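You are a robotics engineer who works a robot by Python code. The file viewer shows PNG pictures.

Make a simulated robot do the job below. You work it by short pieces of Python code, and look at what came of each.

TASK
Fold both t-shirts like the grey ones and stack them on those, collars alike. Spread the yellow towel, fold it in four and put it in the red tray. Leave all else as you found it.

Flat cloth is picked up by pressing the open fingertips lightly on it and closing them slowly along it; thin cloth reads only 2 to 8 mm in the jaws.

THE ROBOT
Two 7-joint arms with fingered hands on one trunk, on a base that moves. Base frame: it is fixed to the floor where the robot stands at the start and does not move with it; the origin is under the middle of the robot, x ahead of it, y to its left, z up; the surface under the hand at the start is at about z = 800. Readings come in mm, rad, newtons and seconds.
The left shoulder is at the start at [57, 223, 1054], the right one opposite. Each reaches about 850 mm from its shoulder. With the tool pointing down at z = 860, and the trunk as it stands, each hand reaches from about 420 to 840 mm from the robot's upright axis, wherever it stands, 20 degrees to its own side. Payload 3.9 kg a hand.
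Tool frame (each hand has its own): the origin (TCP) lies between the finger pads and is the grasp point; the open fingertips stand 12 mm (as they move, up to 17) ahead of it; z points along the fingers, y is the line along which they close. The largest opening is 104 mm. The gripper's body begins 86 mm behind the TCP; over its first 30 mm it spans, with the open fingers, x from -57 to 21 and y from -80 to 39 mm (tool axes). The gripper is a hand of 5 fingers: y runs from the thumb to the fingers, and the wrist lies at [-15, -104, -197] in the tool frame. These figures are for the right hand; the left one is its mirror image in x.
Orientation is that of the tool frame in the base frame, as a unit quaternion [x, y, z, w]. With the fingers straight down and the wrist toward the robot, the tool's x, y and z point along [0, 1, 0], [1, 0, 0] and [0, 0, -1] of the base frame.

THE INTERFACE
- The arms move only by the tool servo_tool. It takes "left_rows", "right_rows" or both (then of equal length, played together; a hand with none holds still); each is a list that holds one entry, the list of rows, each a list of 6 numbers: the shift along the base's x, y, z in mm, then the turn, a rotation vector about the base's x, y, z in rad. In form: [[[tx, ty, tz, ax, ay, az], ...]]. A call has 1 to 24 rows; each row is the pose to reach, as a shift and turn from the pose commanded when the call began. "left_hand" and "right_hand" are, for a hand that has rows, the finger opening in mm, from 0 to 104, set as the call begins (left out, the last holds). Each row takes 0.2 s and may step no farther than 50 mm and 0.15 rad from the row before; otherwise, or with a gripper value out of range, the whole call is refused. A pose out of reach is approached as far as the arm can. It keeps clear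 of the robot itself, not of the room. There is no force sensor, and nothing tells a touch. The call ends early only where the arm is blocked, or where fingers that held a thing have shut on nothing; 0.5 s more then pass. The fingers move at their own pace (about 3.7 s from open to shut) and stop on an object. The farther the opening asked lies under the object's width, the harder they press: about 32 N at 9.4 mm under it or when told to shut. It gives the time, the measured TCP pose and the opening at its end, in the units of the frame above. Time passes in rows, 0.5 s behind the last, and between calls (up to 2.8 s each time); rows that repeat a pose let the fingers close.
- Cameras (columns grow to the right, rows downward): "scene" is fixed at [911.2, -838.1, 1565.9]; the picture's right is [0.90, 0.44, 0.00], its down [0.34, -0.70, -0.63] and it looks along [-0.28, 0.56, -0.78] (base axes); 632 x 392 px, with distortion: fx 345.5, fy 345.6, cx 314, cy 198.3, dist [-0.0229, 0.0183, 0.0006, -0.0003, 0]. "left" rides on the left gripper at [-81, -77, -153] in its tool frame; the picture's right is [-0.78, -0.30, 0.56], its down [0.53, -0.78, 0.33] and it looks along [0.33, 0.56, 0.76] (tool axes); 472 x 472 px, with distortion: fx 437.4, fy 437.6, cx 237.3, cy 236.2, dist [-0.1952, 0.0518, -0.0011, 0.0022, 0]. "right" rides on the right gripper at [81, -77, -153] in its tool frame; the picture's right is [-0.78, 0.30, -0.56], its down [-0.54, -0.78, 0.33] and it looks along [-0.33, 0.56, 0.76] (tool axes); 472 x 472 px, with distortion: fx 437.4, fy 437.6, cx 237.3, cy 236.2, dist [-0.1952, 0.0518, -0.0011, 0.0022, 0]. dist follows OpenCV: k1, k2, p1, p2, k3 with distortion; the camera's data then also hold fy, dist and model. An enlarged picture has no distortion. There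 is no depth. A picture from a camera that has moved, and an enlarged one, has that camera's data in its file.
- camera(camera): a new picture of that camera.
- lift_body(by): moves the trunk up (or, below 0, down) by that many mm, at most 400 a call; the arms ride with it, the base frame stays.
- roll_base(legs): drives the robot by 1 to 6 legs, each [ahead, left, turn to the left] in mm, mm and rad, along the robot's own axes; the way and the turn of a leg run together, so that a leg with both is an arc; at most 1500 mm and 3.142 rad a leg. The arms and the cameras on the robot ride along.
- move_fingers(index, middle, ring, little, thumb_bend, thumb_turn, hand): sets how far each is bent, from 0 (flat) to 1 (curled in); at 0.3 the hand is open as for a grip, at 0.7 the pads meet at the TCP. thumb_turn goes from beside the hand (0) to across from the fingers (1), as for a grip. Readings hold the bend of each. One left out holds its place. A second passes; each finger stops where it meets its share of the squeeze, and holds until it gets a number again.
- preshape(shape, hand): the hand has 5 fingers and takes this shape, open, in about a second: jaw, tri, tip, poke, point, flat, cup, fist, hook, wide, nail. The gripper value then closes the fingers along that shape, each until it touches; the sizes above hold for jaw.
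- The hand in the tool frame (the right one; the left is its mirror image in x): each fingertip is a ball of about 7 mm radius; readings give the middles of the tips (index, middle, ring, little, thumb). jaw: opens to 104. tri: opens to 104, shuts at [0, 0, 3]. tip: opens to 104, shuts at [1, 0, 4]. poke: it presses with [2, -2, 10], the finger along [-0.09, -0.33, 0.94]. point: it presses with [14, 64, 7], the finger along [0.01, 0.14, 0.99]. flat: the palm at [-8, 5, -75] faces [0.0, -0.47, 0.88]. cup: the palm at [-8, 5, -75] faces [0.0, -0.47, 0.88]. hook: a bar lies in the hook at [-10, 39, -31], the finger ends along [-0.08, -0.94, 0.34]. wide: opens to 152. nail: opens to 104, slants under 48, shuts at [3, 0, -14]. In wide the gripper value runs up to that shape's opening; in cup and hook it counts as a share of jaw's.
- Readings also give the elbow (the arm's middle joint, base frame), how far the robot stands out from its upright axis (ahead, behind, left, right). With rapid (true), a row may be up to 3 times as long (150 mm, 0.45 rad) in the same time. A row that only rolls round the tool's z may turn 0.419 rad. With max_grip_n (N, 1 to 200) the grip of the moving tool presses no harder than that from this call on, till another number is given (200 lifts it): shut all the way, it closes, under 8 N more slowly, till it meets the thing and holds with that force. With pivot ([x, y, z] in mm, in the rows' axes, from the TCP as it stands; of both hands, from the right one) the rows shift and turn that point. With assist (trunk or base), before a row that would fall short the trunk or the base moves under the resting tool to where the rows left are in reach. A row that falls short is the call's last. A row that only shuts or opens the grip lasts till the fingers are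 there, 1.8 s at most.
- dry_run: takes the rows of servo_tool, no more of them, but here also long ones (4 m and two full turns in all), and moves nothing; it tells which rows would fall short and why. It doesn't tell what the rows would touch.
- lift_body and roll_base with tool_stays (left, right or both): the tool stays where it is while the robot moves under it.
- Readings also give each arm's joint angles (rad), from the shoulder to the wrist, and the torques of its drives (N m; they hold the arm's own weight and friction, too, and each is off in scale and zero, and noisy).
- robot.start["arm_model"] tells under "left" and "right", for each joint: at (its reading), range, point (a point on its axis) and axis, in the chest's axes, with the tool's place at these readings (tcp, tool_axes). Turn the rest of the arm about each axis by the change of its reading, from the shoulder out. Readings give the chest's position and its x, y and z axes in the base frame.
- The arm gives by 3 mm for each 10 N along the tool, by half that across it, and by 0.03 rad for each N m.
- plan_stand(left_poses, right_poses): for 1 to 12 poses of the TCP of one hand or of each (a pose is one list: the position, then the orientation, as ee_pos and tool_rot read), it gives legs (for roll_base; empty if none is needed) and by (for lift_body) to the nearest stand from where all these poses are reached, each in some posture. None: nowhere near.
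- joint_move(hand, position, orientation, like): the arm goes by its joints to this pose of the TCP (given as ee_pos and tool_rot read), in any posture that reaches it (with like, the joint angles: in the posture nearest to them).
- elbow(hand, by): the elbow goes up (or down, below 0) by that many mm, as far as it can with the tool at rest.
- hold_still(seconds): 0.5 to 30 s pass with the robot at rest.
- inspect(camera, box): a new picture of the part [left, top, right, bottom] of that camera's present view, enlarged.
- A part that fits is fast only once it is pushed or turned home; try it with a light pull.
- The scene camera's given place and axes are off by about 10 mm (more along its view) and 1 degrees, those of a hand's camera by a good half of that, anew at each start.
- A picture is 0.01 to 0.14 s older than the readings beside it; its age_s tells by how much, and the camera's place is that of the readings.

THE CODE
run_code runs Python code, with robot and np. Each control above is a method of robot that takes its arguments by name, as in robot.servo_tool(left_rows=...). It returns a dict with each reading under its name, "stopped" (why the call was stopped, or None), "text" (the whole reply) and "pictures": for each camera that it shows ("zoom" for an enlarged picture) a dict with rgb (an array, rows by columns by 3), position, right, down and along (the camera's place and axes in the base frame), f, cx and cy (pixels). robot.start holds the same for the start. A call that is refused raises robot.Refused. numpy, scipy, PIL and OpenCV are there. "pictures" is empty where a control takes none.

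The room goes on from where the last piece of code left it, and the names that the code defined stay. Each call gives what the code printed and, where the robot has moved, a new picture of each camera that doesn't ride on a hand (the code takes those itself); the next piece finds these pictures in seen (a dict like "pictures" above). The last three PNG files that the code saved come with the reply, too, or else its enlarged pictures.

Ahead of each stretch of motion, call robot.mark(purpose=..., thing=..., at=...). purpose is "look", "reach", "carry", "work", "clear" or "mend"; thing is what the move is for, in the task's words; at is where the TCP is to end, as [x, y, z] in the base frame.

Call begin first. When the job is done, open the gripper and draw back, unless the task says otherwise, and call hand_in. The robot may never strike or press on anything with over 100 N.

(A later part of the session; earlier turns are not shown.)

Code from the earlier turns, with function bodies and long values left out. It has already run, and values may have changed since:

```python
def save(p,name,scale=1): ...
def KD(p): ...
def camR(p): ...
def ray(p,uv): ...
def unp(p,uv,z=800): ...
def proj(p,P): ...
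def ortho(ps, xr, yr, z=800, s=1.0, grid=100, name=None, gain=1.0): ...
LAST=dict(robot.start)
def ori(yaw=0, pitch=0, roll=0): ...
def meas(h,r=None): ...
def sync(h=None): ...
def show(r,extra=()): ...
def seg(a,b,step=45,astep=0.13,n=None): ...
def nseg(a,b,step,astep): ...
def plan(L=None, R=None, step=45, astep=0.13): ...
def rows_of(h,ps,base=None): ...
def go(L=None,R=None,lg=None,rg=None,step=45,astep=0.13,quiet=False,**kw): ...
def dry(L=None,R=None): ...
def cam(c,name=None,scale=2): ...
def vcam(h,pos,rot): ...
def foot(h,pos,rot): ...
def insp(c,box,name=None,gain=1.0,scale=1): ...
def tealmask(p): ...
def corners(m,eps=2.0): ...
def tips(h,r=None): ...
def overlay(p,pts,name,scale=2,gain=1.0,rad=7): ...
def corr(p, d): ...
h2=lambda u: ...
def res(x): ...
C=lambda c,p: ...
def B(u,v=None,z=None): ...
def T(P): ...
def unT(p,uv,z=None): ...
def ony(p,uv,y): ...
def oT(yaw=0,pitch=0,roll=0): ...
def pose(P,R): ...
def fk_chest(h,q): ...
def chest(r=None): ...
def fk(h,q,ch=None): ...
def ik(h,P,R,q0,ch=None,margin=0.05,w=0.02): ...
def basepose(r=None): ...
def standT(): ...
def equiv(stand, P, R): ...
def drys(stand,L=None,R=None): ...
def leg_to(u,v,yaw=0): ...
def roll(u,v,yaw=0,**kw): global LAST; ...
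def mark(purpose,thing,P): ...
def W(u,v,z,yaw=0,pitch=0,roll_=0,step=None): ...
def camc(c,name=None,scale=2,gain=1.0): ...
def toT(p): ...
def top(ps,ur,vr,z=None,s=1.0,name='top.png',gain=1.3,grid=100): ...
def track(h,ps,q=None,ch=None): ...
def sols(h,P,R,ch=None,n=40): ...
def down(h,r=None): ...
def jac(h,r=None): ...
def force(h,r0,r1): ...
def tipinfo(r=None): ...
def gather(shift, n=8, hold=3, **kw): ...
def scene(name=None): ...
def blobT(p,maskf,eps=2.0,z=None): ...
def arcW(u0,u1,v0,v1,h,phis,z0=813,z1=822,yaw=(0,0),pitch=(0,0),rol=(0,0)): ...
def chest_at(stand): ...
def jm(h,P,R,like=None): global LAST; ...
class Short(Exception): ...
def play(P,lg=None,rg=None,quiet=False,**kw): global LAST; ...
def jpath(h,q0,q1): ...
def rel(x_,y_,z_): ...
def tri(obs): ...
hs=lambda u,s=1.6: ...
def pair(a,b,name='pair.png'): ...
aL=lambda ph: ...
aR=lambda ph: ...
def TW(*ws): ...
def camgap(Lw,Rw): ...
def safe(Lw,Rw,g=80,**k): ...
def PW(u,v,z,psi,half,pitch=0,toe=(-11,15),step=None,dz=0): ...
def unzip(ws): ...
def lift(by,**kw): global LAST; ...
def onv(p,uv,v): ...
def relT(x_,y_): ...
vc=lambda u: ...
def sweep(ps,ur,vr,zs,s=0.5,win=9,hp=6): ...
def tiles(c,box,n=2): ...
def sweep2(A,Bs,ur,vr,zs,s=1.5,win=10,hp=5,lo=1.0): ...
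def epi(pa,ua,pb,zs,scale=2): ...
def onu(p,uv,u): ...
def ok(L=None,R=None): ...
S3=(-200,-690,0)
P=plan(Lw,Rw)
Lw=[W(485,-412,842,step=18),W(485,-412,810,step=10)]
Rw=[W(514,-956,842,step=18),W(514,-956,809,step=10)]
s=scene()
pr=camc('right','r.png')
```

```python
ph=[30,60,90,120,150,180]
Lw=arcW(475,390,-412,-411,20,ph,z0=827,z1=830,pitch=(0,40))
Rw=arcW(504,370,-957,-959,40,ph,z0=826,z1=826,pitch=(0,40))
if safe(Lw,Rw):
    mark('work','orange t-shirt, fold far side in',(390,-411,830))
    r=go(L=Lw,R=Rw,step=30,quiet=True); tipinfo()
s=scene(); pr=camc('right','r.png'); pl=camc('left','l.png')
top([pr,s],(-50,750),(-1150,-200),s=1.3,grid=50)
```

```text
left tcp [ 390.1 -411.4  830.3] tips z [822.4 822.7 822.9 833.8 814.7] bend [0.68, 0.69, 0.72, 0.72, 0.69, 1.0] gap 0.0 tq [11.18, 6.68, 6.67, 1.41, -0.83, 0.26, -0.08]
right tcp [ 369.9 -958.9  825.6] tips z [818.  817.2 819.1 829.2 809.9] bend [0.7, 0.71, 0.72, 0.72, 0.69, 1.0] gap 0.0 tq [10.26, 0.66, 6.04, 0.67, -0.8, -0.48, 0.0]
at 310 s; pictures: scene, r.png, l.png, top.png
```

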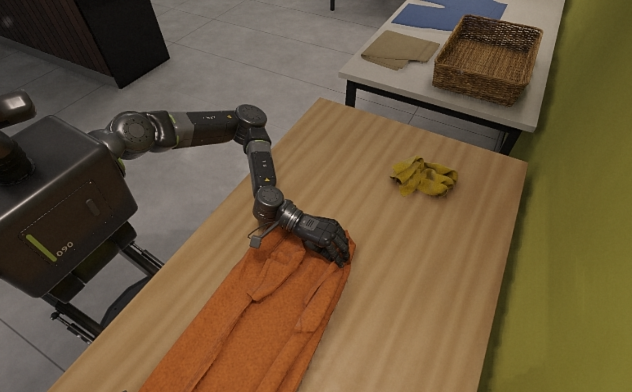

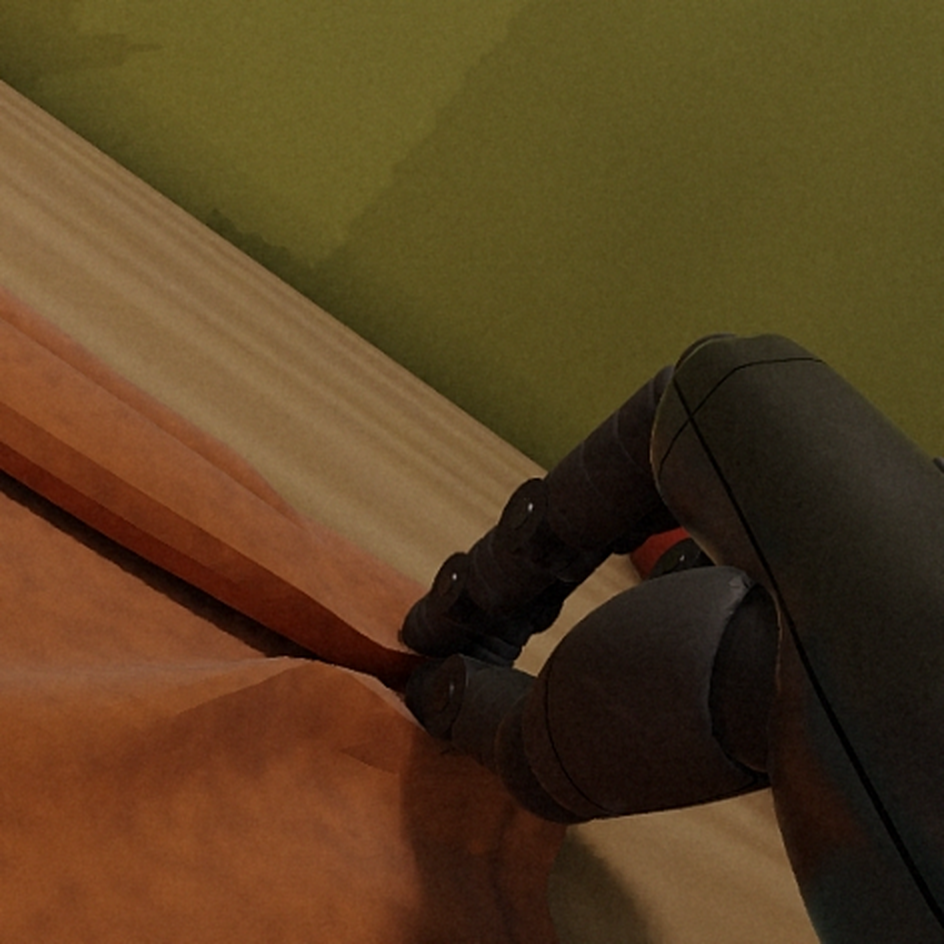

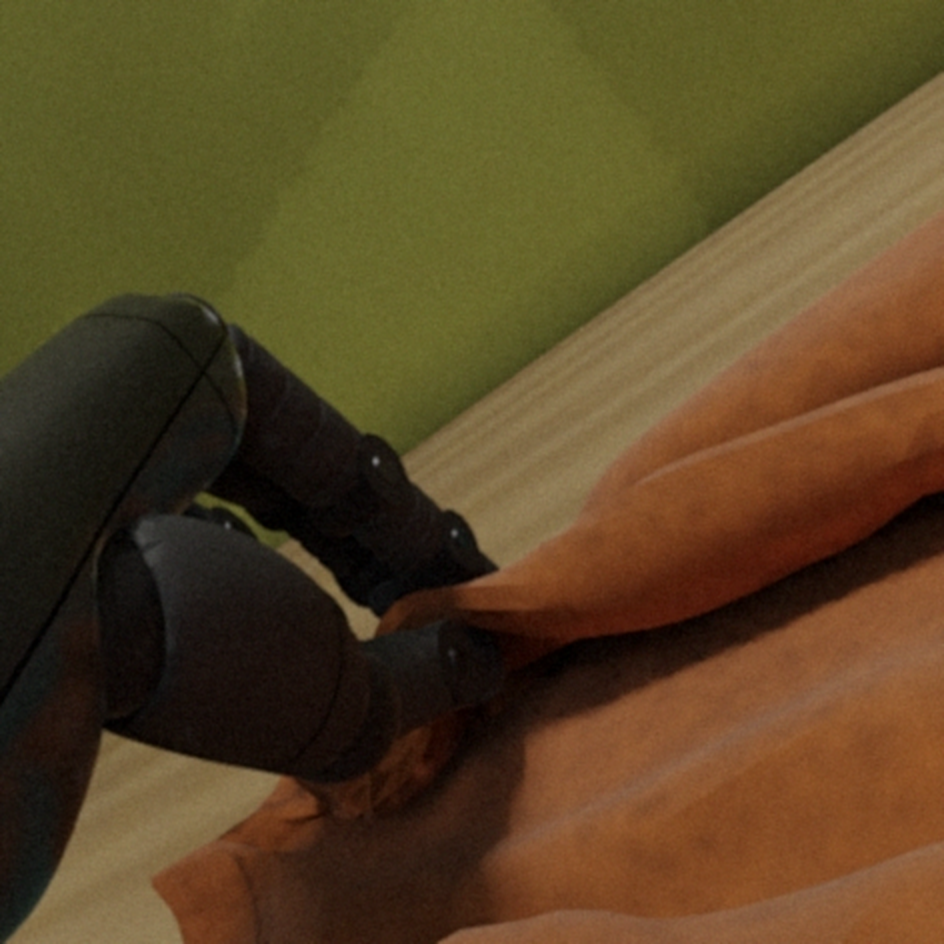

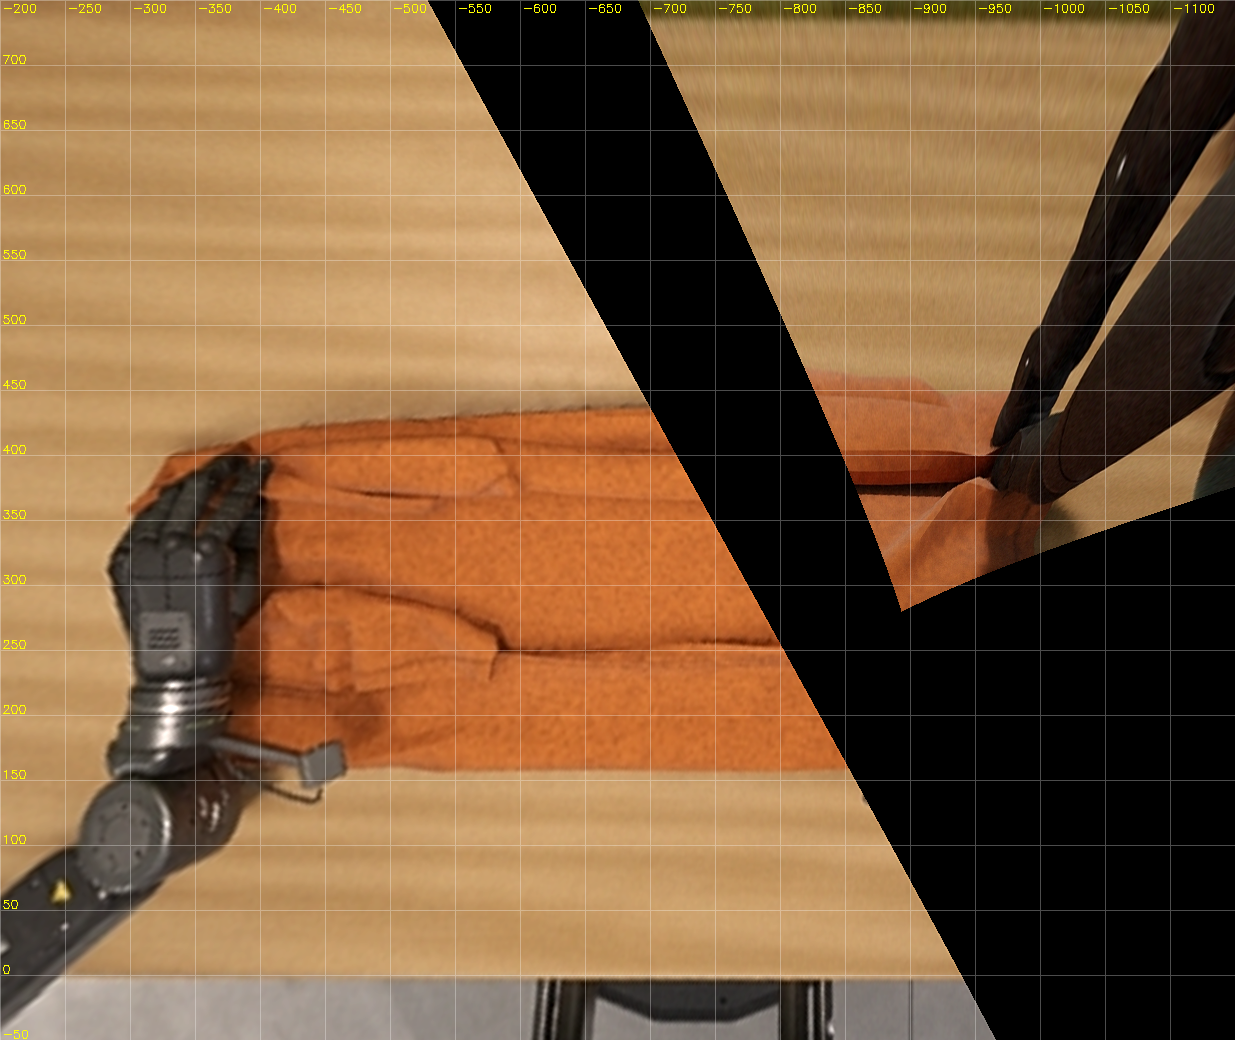

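```python
z=insp('scene',(260,215,390,385),'z.png',1.3,scale=2.5)
z2=insp('scene',(300,220,380,290),'z2.png',1.4,scale=2)
```

```text
at 312 s; pictures: z.png, z2.png
```

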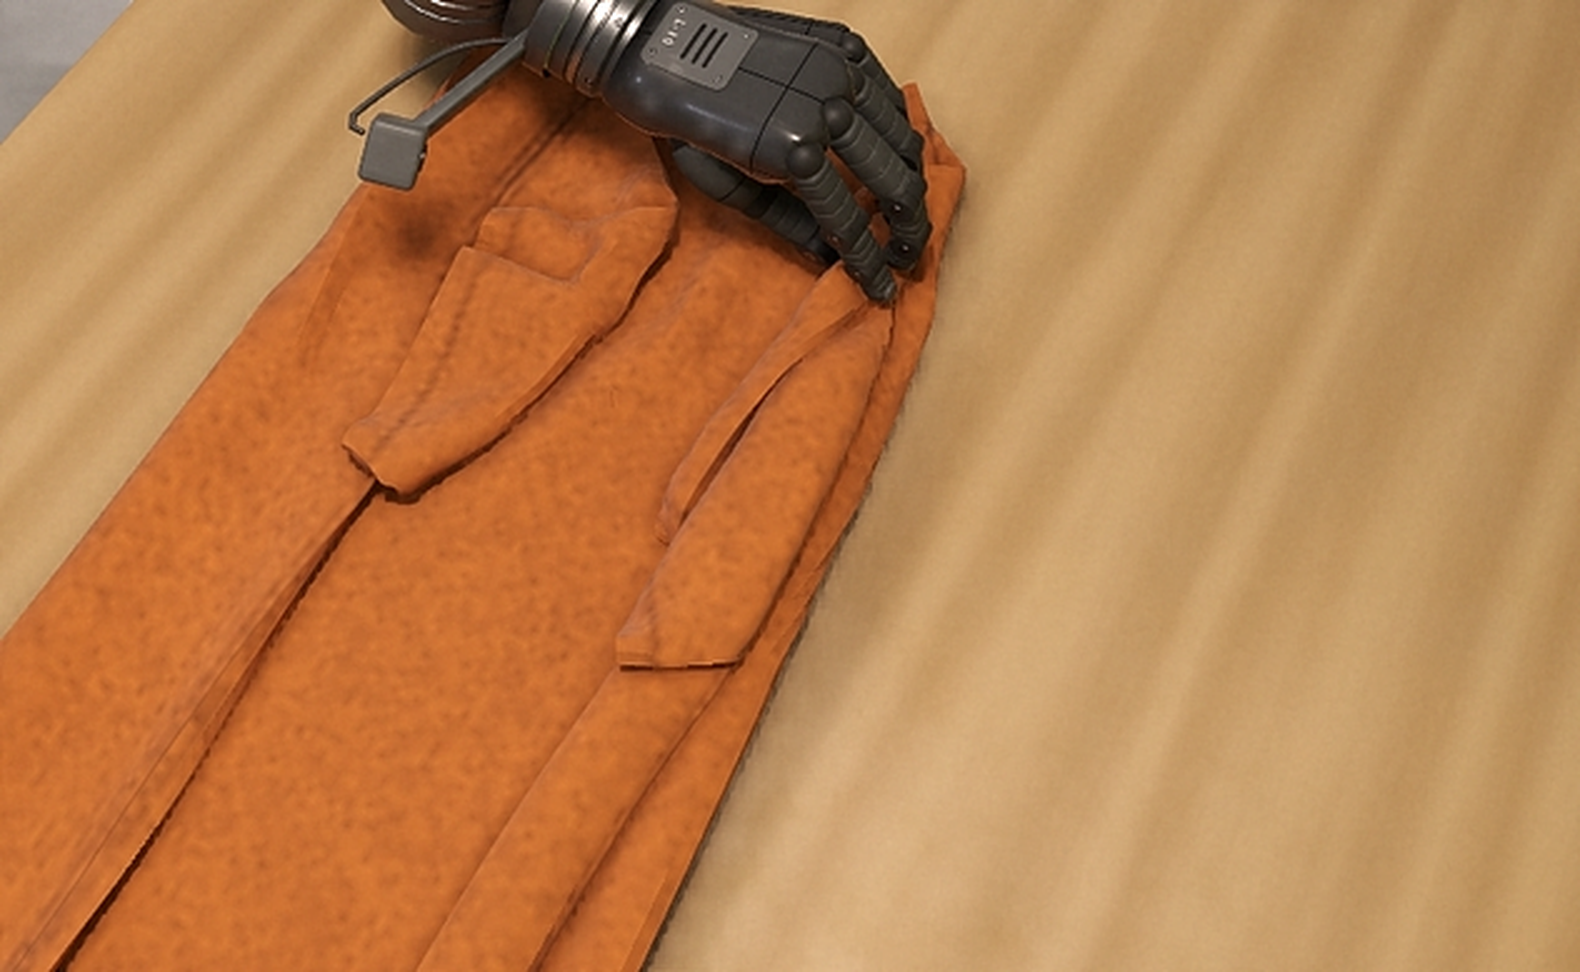

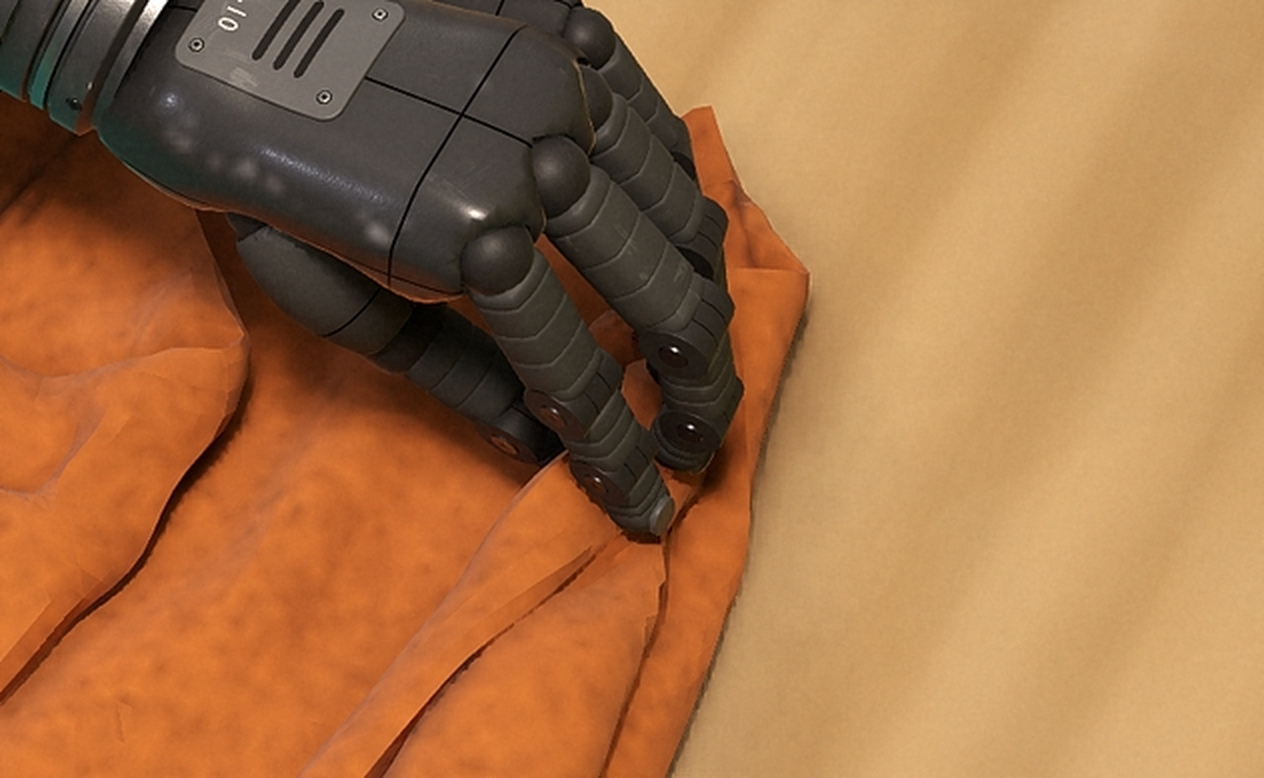

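```python
def dryb(stand,L=None,R=None):
    f=lambda W_:None if W_ is None else [equiv(stand,w[0],w[1]) for w in TW(*W_)]
    P=plan(f(L),f(R),step=4000,astep=3)
    r=robot.dry_run(**{h+'_rows':[rows_of(h,P[h])] for h in P})
    t=' | '.join(l for l in r['text'].split('\n') if 'fingertips' not in l)
    return 'OK' if 'every row is in reach' in t else t[:260]
Ls=[W(398,-965,900,-105),W(398,-975,810,-105),W(398,-900,900,-105,10)]
Rs=[W(198,-965,900,-70),W(198,-975,810,-70),W(198,-900,900,-70,10)]
for st in [(-145,-640,-25),(-160,-600,-25),(-160,-580,-30),(-190,-600,-25)]:
    print(st,dryb(st,Ls,Rs))
Le=[W(398,-480,900,-105,20),W(398,-350,845,-105,35),W(398,-340,815,-101,0)]
Re=[W(198,-480,900,-70,20),W(198,-350,845,-70,35),W(198,-340,815,-75,0)]
for st in [(-160,-230,-25),(-200,-230,-25),(-240,-230,-25),(-240,-230,-15),(-300,-200,-20),(-340,-100,-25)]:
    print(st,dryb(st,Le,Re))
```

```text
(-145, -640, -25) OK
(-160, -600, -25) left hand would fall short: row 1, 2 (row 1: the arm is stretched; short by 4.0 mm and 0.017 rad; another posture of the arm reaches the last pose; with assist the robot looks for a place from which the rows are in reach)
(-160, -580, -30) left hand would fall short: row 2 (row 2: the arm is stretched; short by 33.0 mm and 0.0 rad; another posture of the arm reaches the last pose; with assist the robot looks for a place from which the rows are in reach)
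(-190, -600, -25) left hand would fall short: row 1, 2, 3 (row 1: the arm is stretched; short by 22.0 mm and 0.087 rad; another posture of the arm reaches the last pose; with assist the robot looks for a place from which the rows are in reach)
(-160, -230, -25) right hand would fall short: row 2, 3 (row 2: the arm would meet the robot's body; short by 48.0 mm and 0.087 rad; another posture of the arm reaches the last pose; with assist the robot looks for a place from which the rows are in reach)
(-200, -230, -25) right hand would fall short: row 2, 3 (row 2: the arm would meet the robot's body; short by 44.0 mm and 0.087 rad; another posture of the arm reaches the last pose; with assist the robot looks for a place from which the rows are in reach)
(-240, -230, -25) right hand would fall short: row 2, 3 (row 2: the arm would meet the robot's body; short by 41.0 mm and 0.07 rad; another posture of the arm reaches the last pose; with assist the robot looks for a place from which the rows are in reach)
(-240, -230, -15) left hand would fall short: row 1 (row 1: the arm is stretched; short by 16.0 mm and 0.07 rad; another posture of the arm reaches the last pose; with assist the robot looks for a place from which the rows are in reach) | right hand would fall short: row 2 (row
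(-300, -200, -20) left hand would fall short: row 1, 2, 3 (row 1: the arm is stretched; short by 50.0 mm and 0.227 rad; the last pose is in reach with the trunk moved by -150.0 mm; with assist the robot looks for a place from which the rows are in reach) | right hand would fall
(-340, -100, -25) left hand would fall short: row 1, 2, 3 (row 1: the arm is stretched; short by 99.0 mm and 0.349 rad; no clear posture reaches the last pose from here; it does with the base 100.0 mm ahead and 0.0 to the left and the trunk moved by -150.0; with assist the robo
at 312 s; pictures: scene
```

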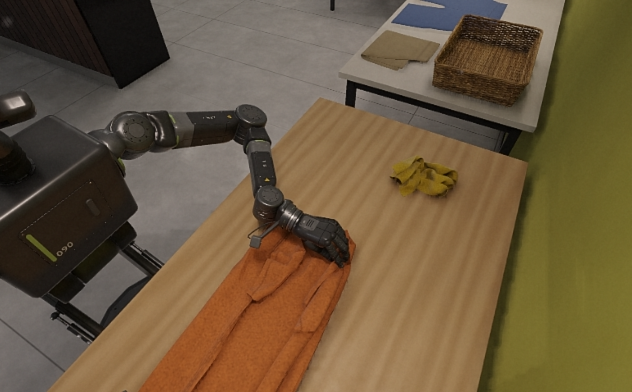

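```python
print([ (k,LAST[k]) for k in LAST if k not in('pictures','text') and 'joint' not in k and 'tips' not in k])
import re
for st in [(-170,-220,-25),(-170,-200,-35),(-170,-200,-45),(-200,-150,-35),(-220,-120,-35)]:
  for yl,yr in [(-100,-70),(-90,-55),(-75,-40)]:
    Le=[W(398,-480,900,yl,10),W(398,-370,840,yl,25),W(398,-345,815,yl,0)]
    Re=[W(198,-480,900,yr,10),W(198,-370,840,yr,25),W(198,-345,815,yr,0)]
    t=dryb(st,Le,Re)
    print(st,yl,yr,t[:150])
```

```text
[('stopped', None), ('time', 309.5), ('left_ee_pos', [777.5, -433.5, 830.3]), ('left_tool_rot', [0.684, 0.646, 0.234, 0.247]), ('left_finger_gap', 0.0), ('left_shape', 'jaw'), ('left_bend', [0.68, 0.69, 0.72, 0.72, 0.69, 1.0]), ('left_elbow', [370.0, -180.0, 930.0]), ('right_ee_pos', [725.3, -978.9, 825.6]), ('right_tool_rot', [0.684, 0.644, 0.235, 0.25]), ('right_finger_gap', 0.0), ('right_shape', 'jaw'), ('right_bend', [0.7, 0.71, 0.72, 0.72, 0.69, 1.0]), ('right_elbow', [337.0, -1202.0, 1014.0]), ('trunk travel left (down, up)', [-177.0, 214.0]), ('robot x, y, heading', [170.2, -673.3, -0.059]), ('stands out', [610.0, 420.0, 580.0, 590.0]), ('chest position', [189.2, -675.5, 1059.0]), ('chest axes', [[0.9845, -0.0601, -0.1647], [0.061, 0.9981, 0.0001], [0.1644, -0.0102, 0.9863]])]
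(-170, -220, -25) -100 -70 OK
(-170, -220, -25) -90 -55 OK
(-170, -220, -25) -75 -40 OK
(-170, -200, -35) -100 -70 right hand would fall short: row 2 (row 2: the arm would meet the robot's body; short by 4.0 mm and 0.0 rad; another posture of the arm reaches the la
(-170, -200, -35) -90 -55 OK
(-170, -200, -35) -75 -40 OK
(-170, -200, -45) -100 -70 right hand would fall short: row 2, 3 (row 2: joint 2, 6 at its end (1 is at the shoulder); short by 30.0 mm and 0.07 rad; another posture of the arm 
(-170, -200, -45) -90 -55 OK
(-170, -200, -45) -75 -40 OK
(-200, -150, -35) -100 -70 OK
(-200, -150, -35) -90 -55 OK
(-200, -150, -35) -75 -40 OK
(-220, -120, -35) -100 -70 OK
(-220, -120, -35) -90 -55 OK
(-220, -120, -35) -75 -40 OK
at 312 s; pictures: scene
```

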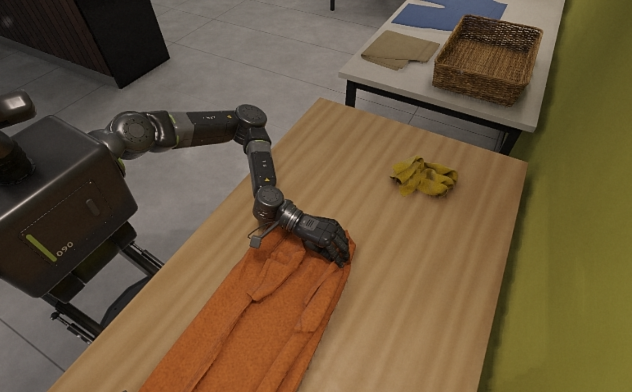

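```python
S4=(-155,-650,-25)
YL,YR=-100,-64
print(dryb(S4,[W(398,-955,900,YL),W(398,-978,810,YL),W(398,-900,900,YL,10)],[W(198,-955,900,YR),W(198,-978,810,YR),W(198,-900,900,YR,10)]))
hl=equiv(S4,(400,-950,905),oT(YL,0,0)); hr=equiv(S4,(196,-950,905),oT(YR,0,0))
print(T(hl[0]),T(hr[0]))
Lw=[W(392,-411,834,0,36,step=8),W(396,-411,842,0,22,step=8),W(400,-411,850,0,5),W(402,-420,885,-6,0,step=25),W(420,-560,915,-40,0),hl]
Rw=[W(369,-959,829,0,36,step=8),W(366,-959,835,0,22,step=8),W(360,-959,833,0,5),W(315,-959,833,0,0,step=25),W(275,-915,895,-15,0),hr]
if safe(Lw,Rw):
    mark('clear','orange t-shirt',T(hl[0]))
    P=plan(Lw,Rw)
    for h in P: P[h]=[P[h][0]]*2+list(P[h])
    r=play(P,lg=52,rg=52,quiet=True)
    mark('reach','orange t-shirt, hem corners',(400,-950,905))
    roll(*S4)
s=scene(); pr=camc('right','r.png'); pl=camc('left','l.png')
top([pr,pl,s],(-50,750),(-1150,-200),s=1.3,grid=50)
```

```text
OK
[ 427.61 -723.95  905.  ] [ 242.68 -810.07  905.  ]
t=318.3 stopped=None
 left pos [755.8, -974.1, 904.4] gap 52.2  elbow [674.0, -608.0, 1019.0] err [0. 0. 0.]
 right pos [552.9, -961.7, 904.7] gap 52.6  elbow [337.0, -1122.0, 1158.0] err [0. 0. 0.]
 base [222.7, -641.3, -0.502] chest [238.6, -650.9, 1059.4] trunk [-178.0, 214.0]
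stand (array([-151.6, -651.3]), np.float64(-25.41))
at 318 s; pictures: scene, r.png, l.png, top.png
```

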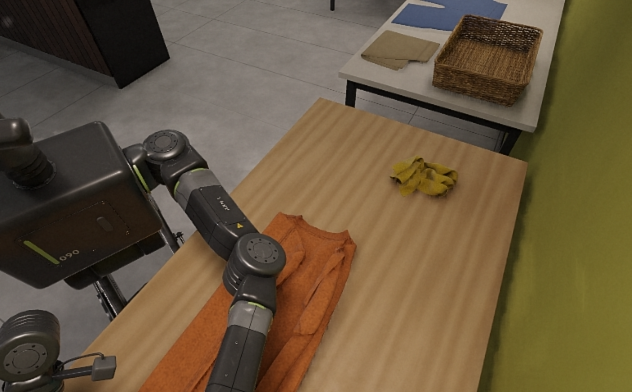

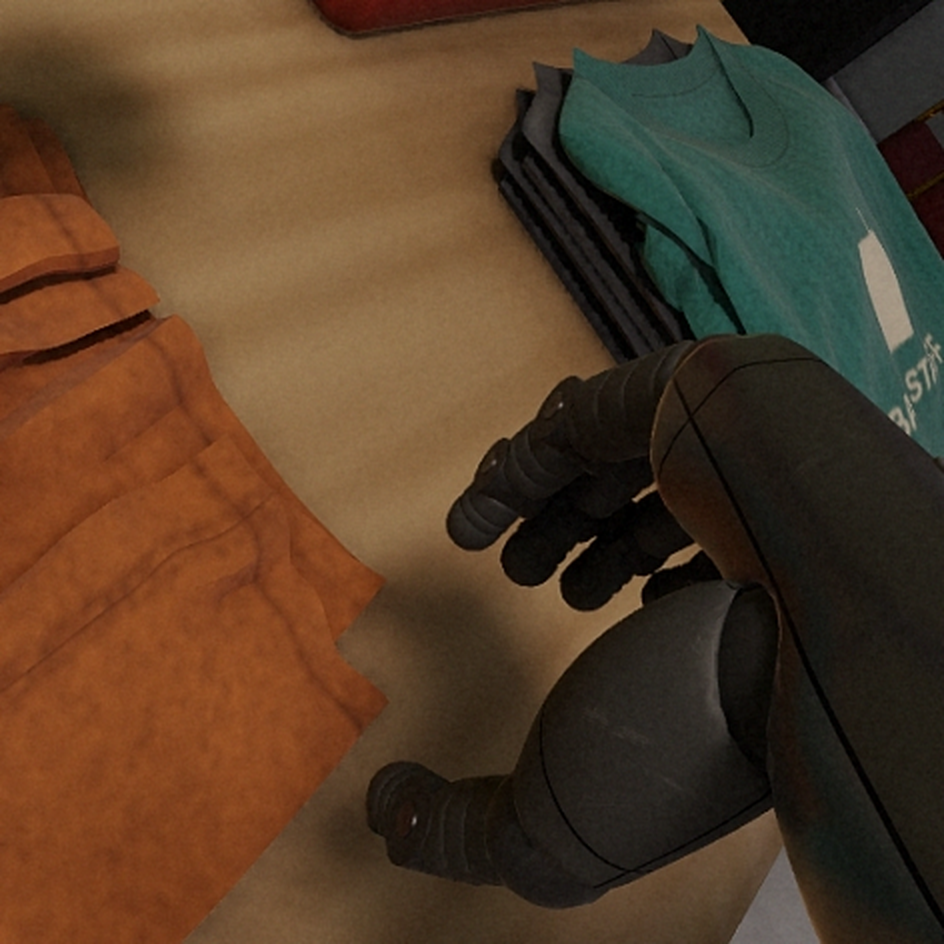

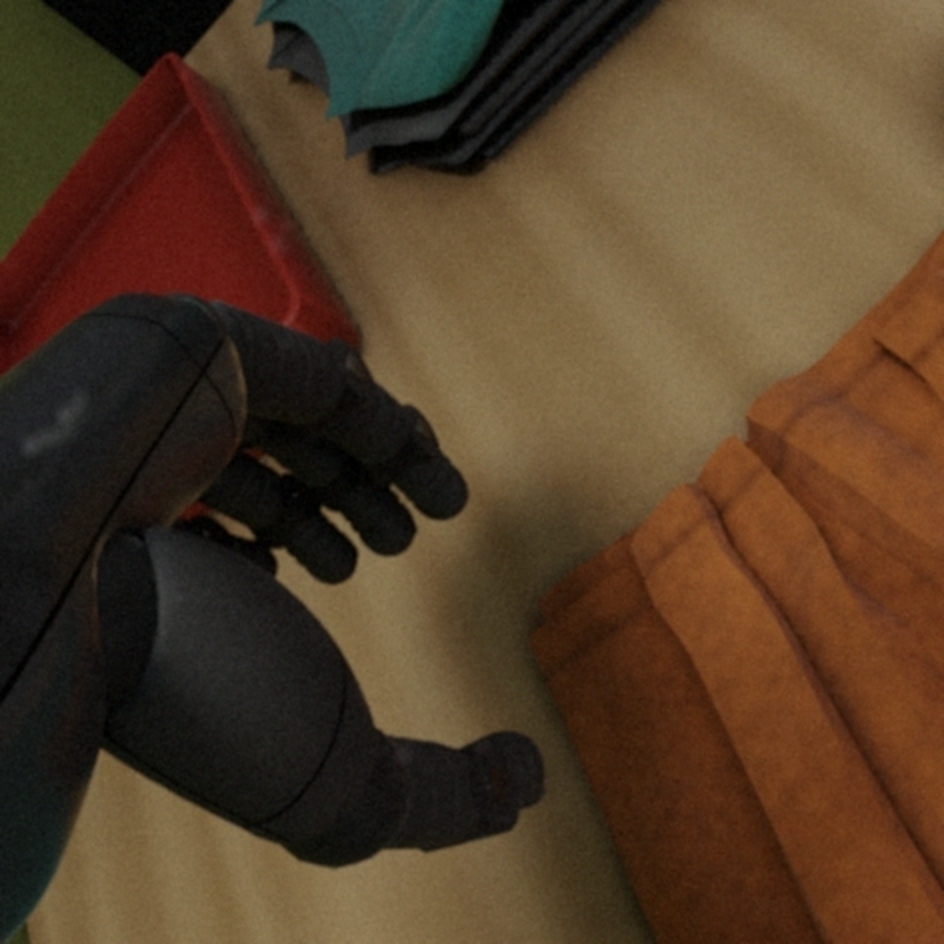

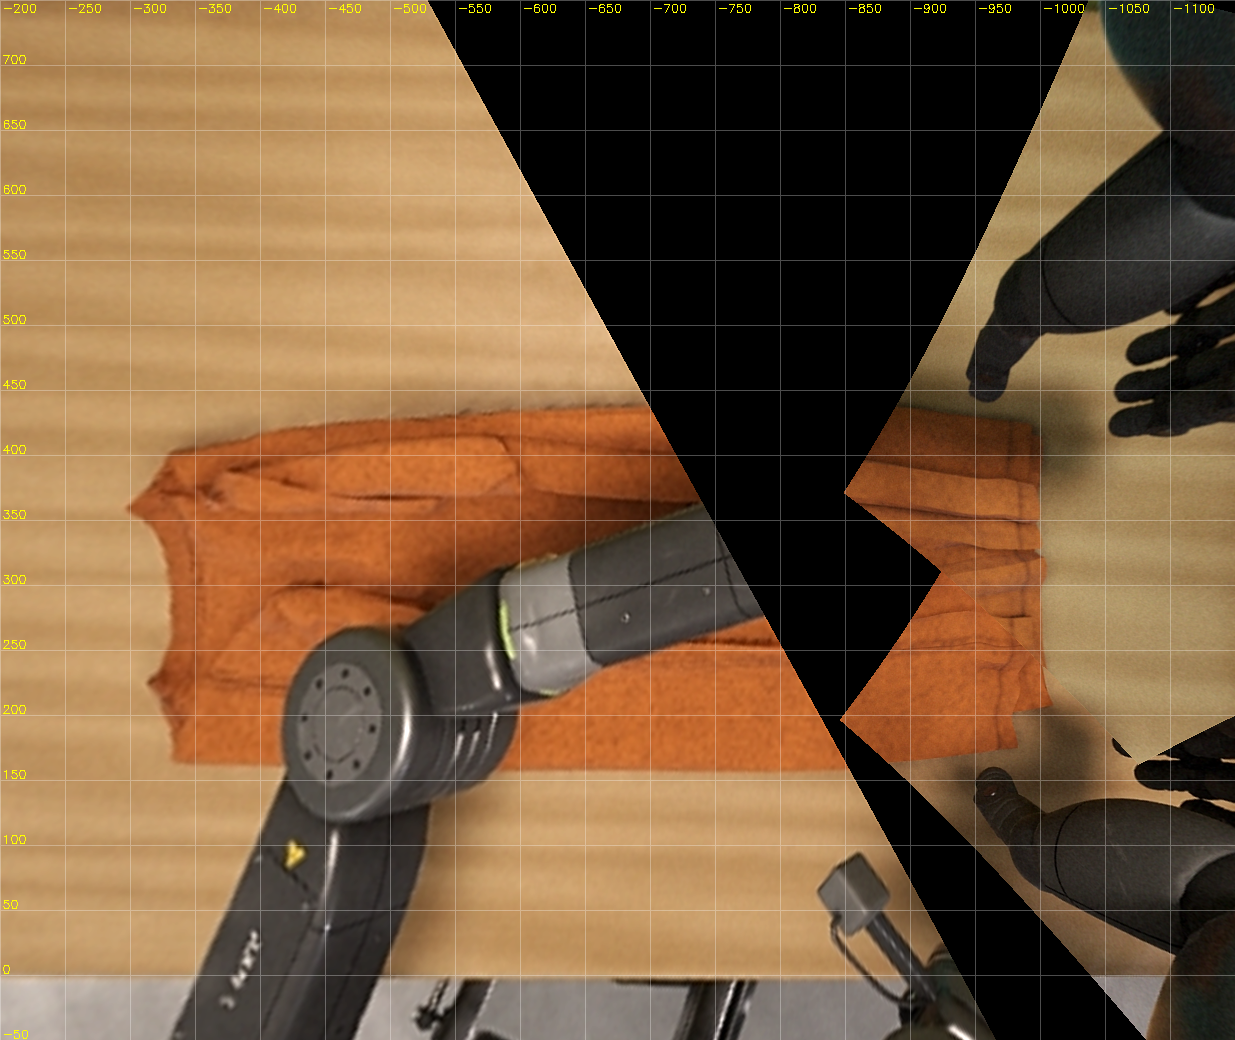

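```python
YL,YR=-105,-61
Lw=[W(393,-969,842,YL,step=20),W(393,-969,810,YL,step=10)]
Rw=[W(209,-965,842,YR,step=20),W(209,-965,810,YR,step=10)]
L2=[W(396,-958,830,YL,step=8),W(402,-935,868,YL,4,step=20),W(404,-890,900,YL,10,step=25)]
R2=[W(204,-956,830,YR,step=8),W(199,-933,868,YR,4,step=20),W(197,-888,900,YR,10,step=25)]
if safe(Lw+L2,Rw+R2):
    mark('reach','orange t-shirt, hem corners',(393,-969,810))
    r=go(L=Lw,R=Rw,lg=32,rg=32,quiet=True); tipinfo()
    r=gather({'left':-10,'right':-10},n=6,hold=4,quiet=True); tipinfo()
    mark('work','orange t-shirt, fold hem up to the shoulders',(404,-890,900))
    r=go(L=L2,R=R2,quiet=True); tipinfo()
s=scene(); pr=camc('right','r.png'); pl=camc('left','l.png')
```

```text
left tcp [ 391.9 -969.2  813.6] tips z [802.5 802.8 806.2 819.1 804. ] bend [0.58, 0.58, 0.58, 0.57, 0.57, 1.0] gap 33.5 tq [16.38, -1.15, 3.09, 1.6, 0.24, 0.09, -0.11]
right tcp [ 208.8 -964.9  813.6] tips z [802.4 803.  806.1 818.3 803.5] bend [0.58, 0.58, 0.57, 0.58, 0.58, 1.0] gap 31.3 tq [10.57, -1.27, 3.03, -1.15, 0.22, 0.05, -0.14]
left tcp [ 393.7 -961.   814.7] tips z [802.9 802.6 807.  819.9 805.3] bend [0.69, 0.7, 0.71, 0.72, 0.69, 1.0] gap 0.0 tq [15.11, 0.63, 2.79, 0.93, -0.34, 0.11, -0.15]
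right tcp [ 204.7 -957.1  814.4] tips z [802.5 802.5 807.3 818.6 804.6] bend [0.69, 0.7, 0.72, 0.72, 0.69, 1.0] gap 0.0 tq [10.57, -1.65, 2.79, -0.28, 0.42, 0.1, -0.15]
left tcp [ 403.5 -889.4  899.8] tips z [889.1 888.7 892.2 905.1 888.6] bend [0.68, 0.7, 0.71, 0.72, 0.69, 1.0] gap 0.0 tq [19.03, -0.13, 6.28, 1.95, 0.53, 0.67, 0.05]
right tcp [ 197.2 -888.4  900. ] tips z [889.  889.  893.1 904.6 888.4] bend [0.69, 0.7, 0.72, 0.72, 0.69, 1.0] gap 0.0 tq [12.57, -0.42, 4.71, -2.88, -0.41, -0.81, -0.1]
at 325 s; pictures: scene, r.png, l.png
```

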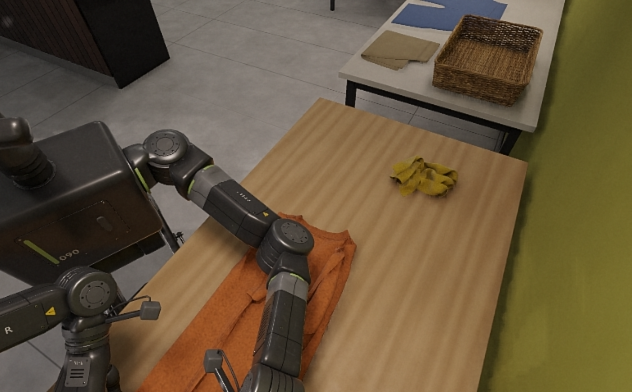

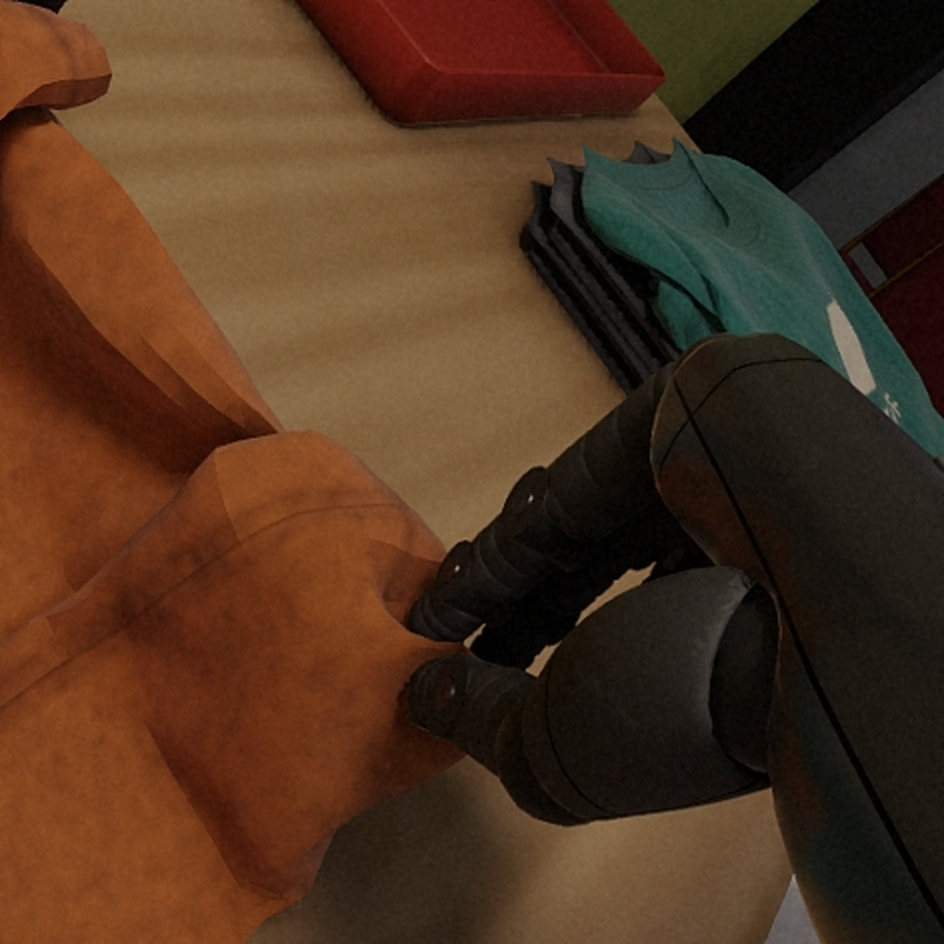

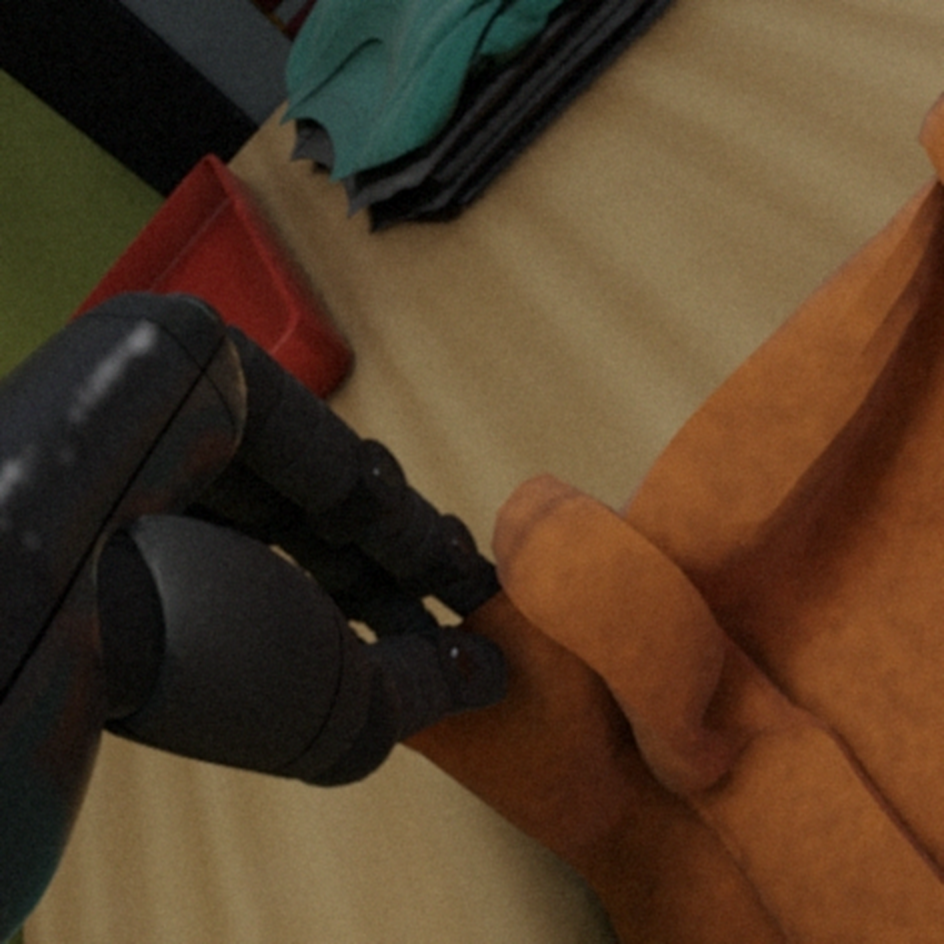

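```python
for st in [(-152,-225,-25.4),(-158,-215,-25.4)]:
    print(st,dryb(st,[W(402,-465,900,YL,10),W(400,-400,868,YL,20),W(398,-355,842,YL,25),W(392,-340,815,YL,0)],[W(193,-465,900,YR,10),W(190,-400,868,YR,20),W(188,-355,842,YR,25),W(195,-345,815,YR,0)]))
```

```text
(-152, -225, -25.4) OK
(-158, -215, -25.4) OK
at 325 s; pictures: scene
```

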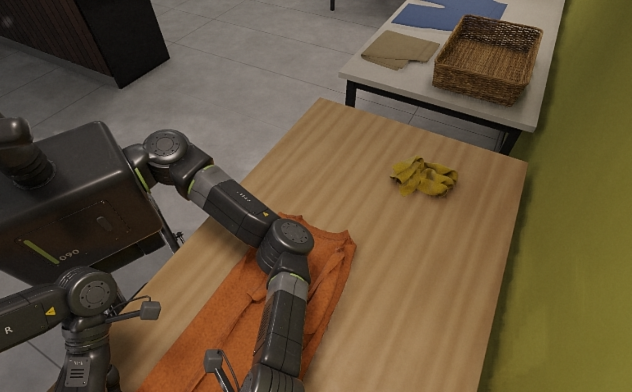

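```python
mark('work','orange t-shirt, fold hem up to the shoulders',(398,-460,900))
roll(-158,-222,-25.4)
tipinfo()
s=scene(); pr=camc('right','r.png'); pl=camc('left','l.png')
top([s],(-50,750),(-950,-100),s=1.3,grid=50)
```

```text
t=328.3 stopped=None
 left pos [779.1, -485.0, 900.6] gap 0.0  elbow [707.0, -104.0, 976.0] err [0. 0. 0.]
 right pos [573.2, -471.0, 900.2] gap 0.0  elbow [410.0, -612.0, 1209.0] err [0. 0. 0.]
 base [236.1, -214.8, -0.5] chest [254.4, -223.3, 1059.6] trunk [-178.0, 214.0]
stand (array([-163.2, -224.7]), np.float64(-25.3))
left tcp [ 394.7 -462.7  900.6] tips z [889.9 889.5 893.  906.  889.4] bend [0.68, 0.7, 0.71, 0.72, 0.69, 1.0] gap 0.0 tq [18.09, -0.04, 6.24, 1.79, 0.5, 0.78, -0.07]
right tcp [ 188.3 -460.8  900.2] tips z [889.2 889.2 893.3 904.8 888.6] bend [0.69, 0.7, 0.72, 0.72, 0.69, 1.0] gap 0.0 tq [12.84, -0.06, 4.09, -2.62, -0.47, -0.86, -0.05]
at 328 s; pictures: scene, r.png, l.png, top.png
```

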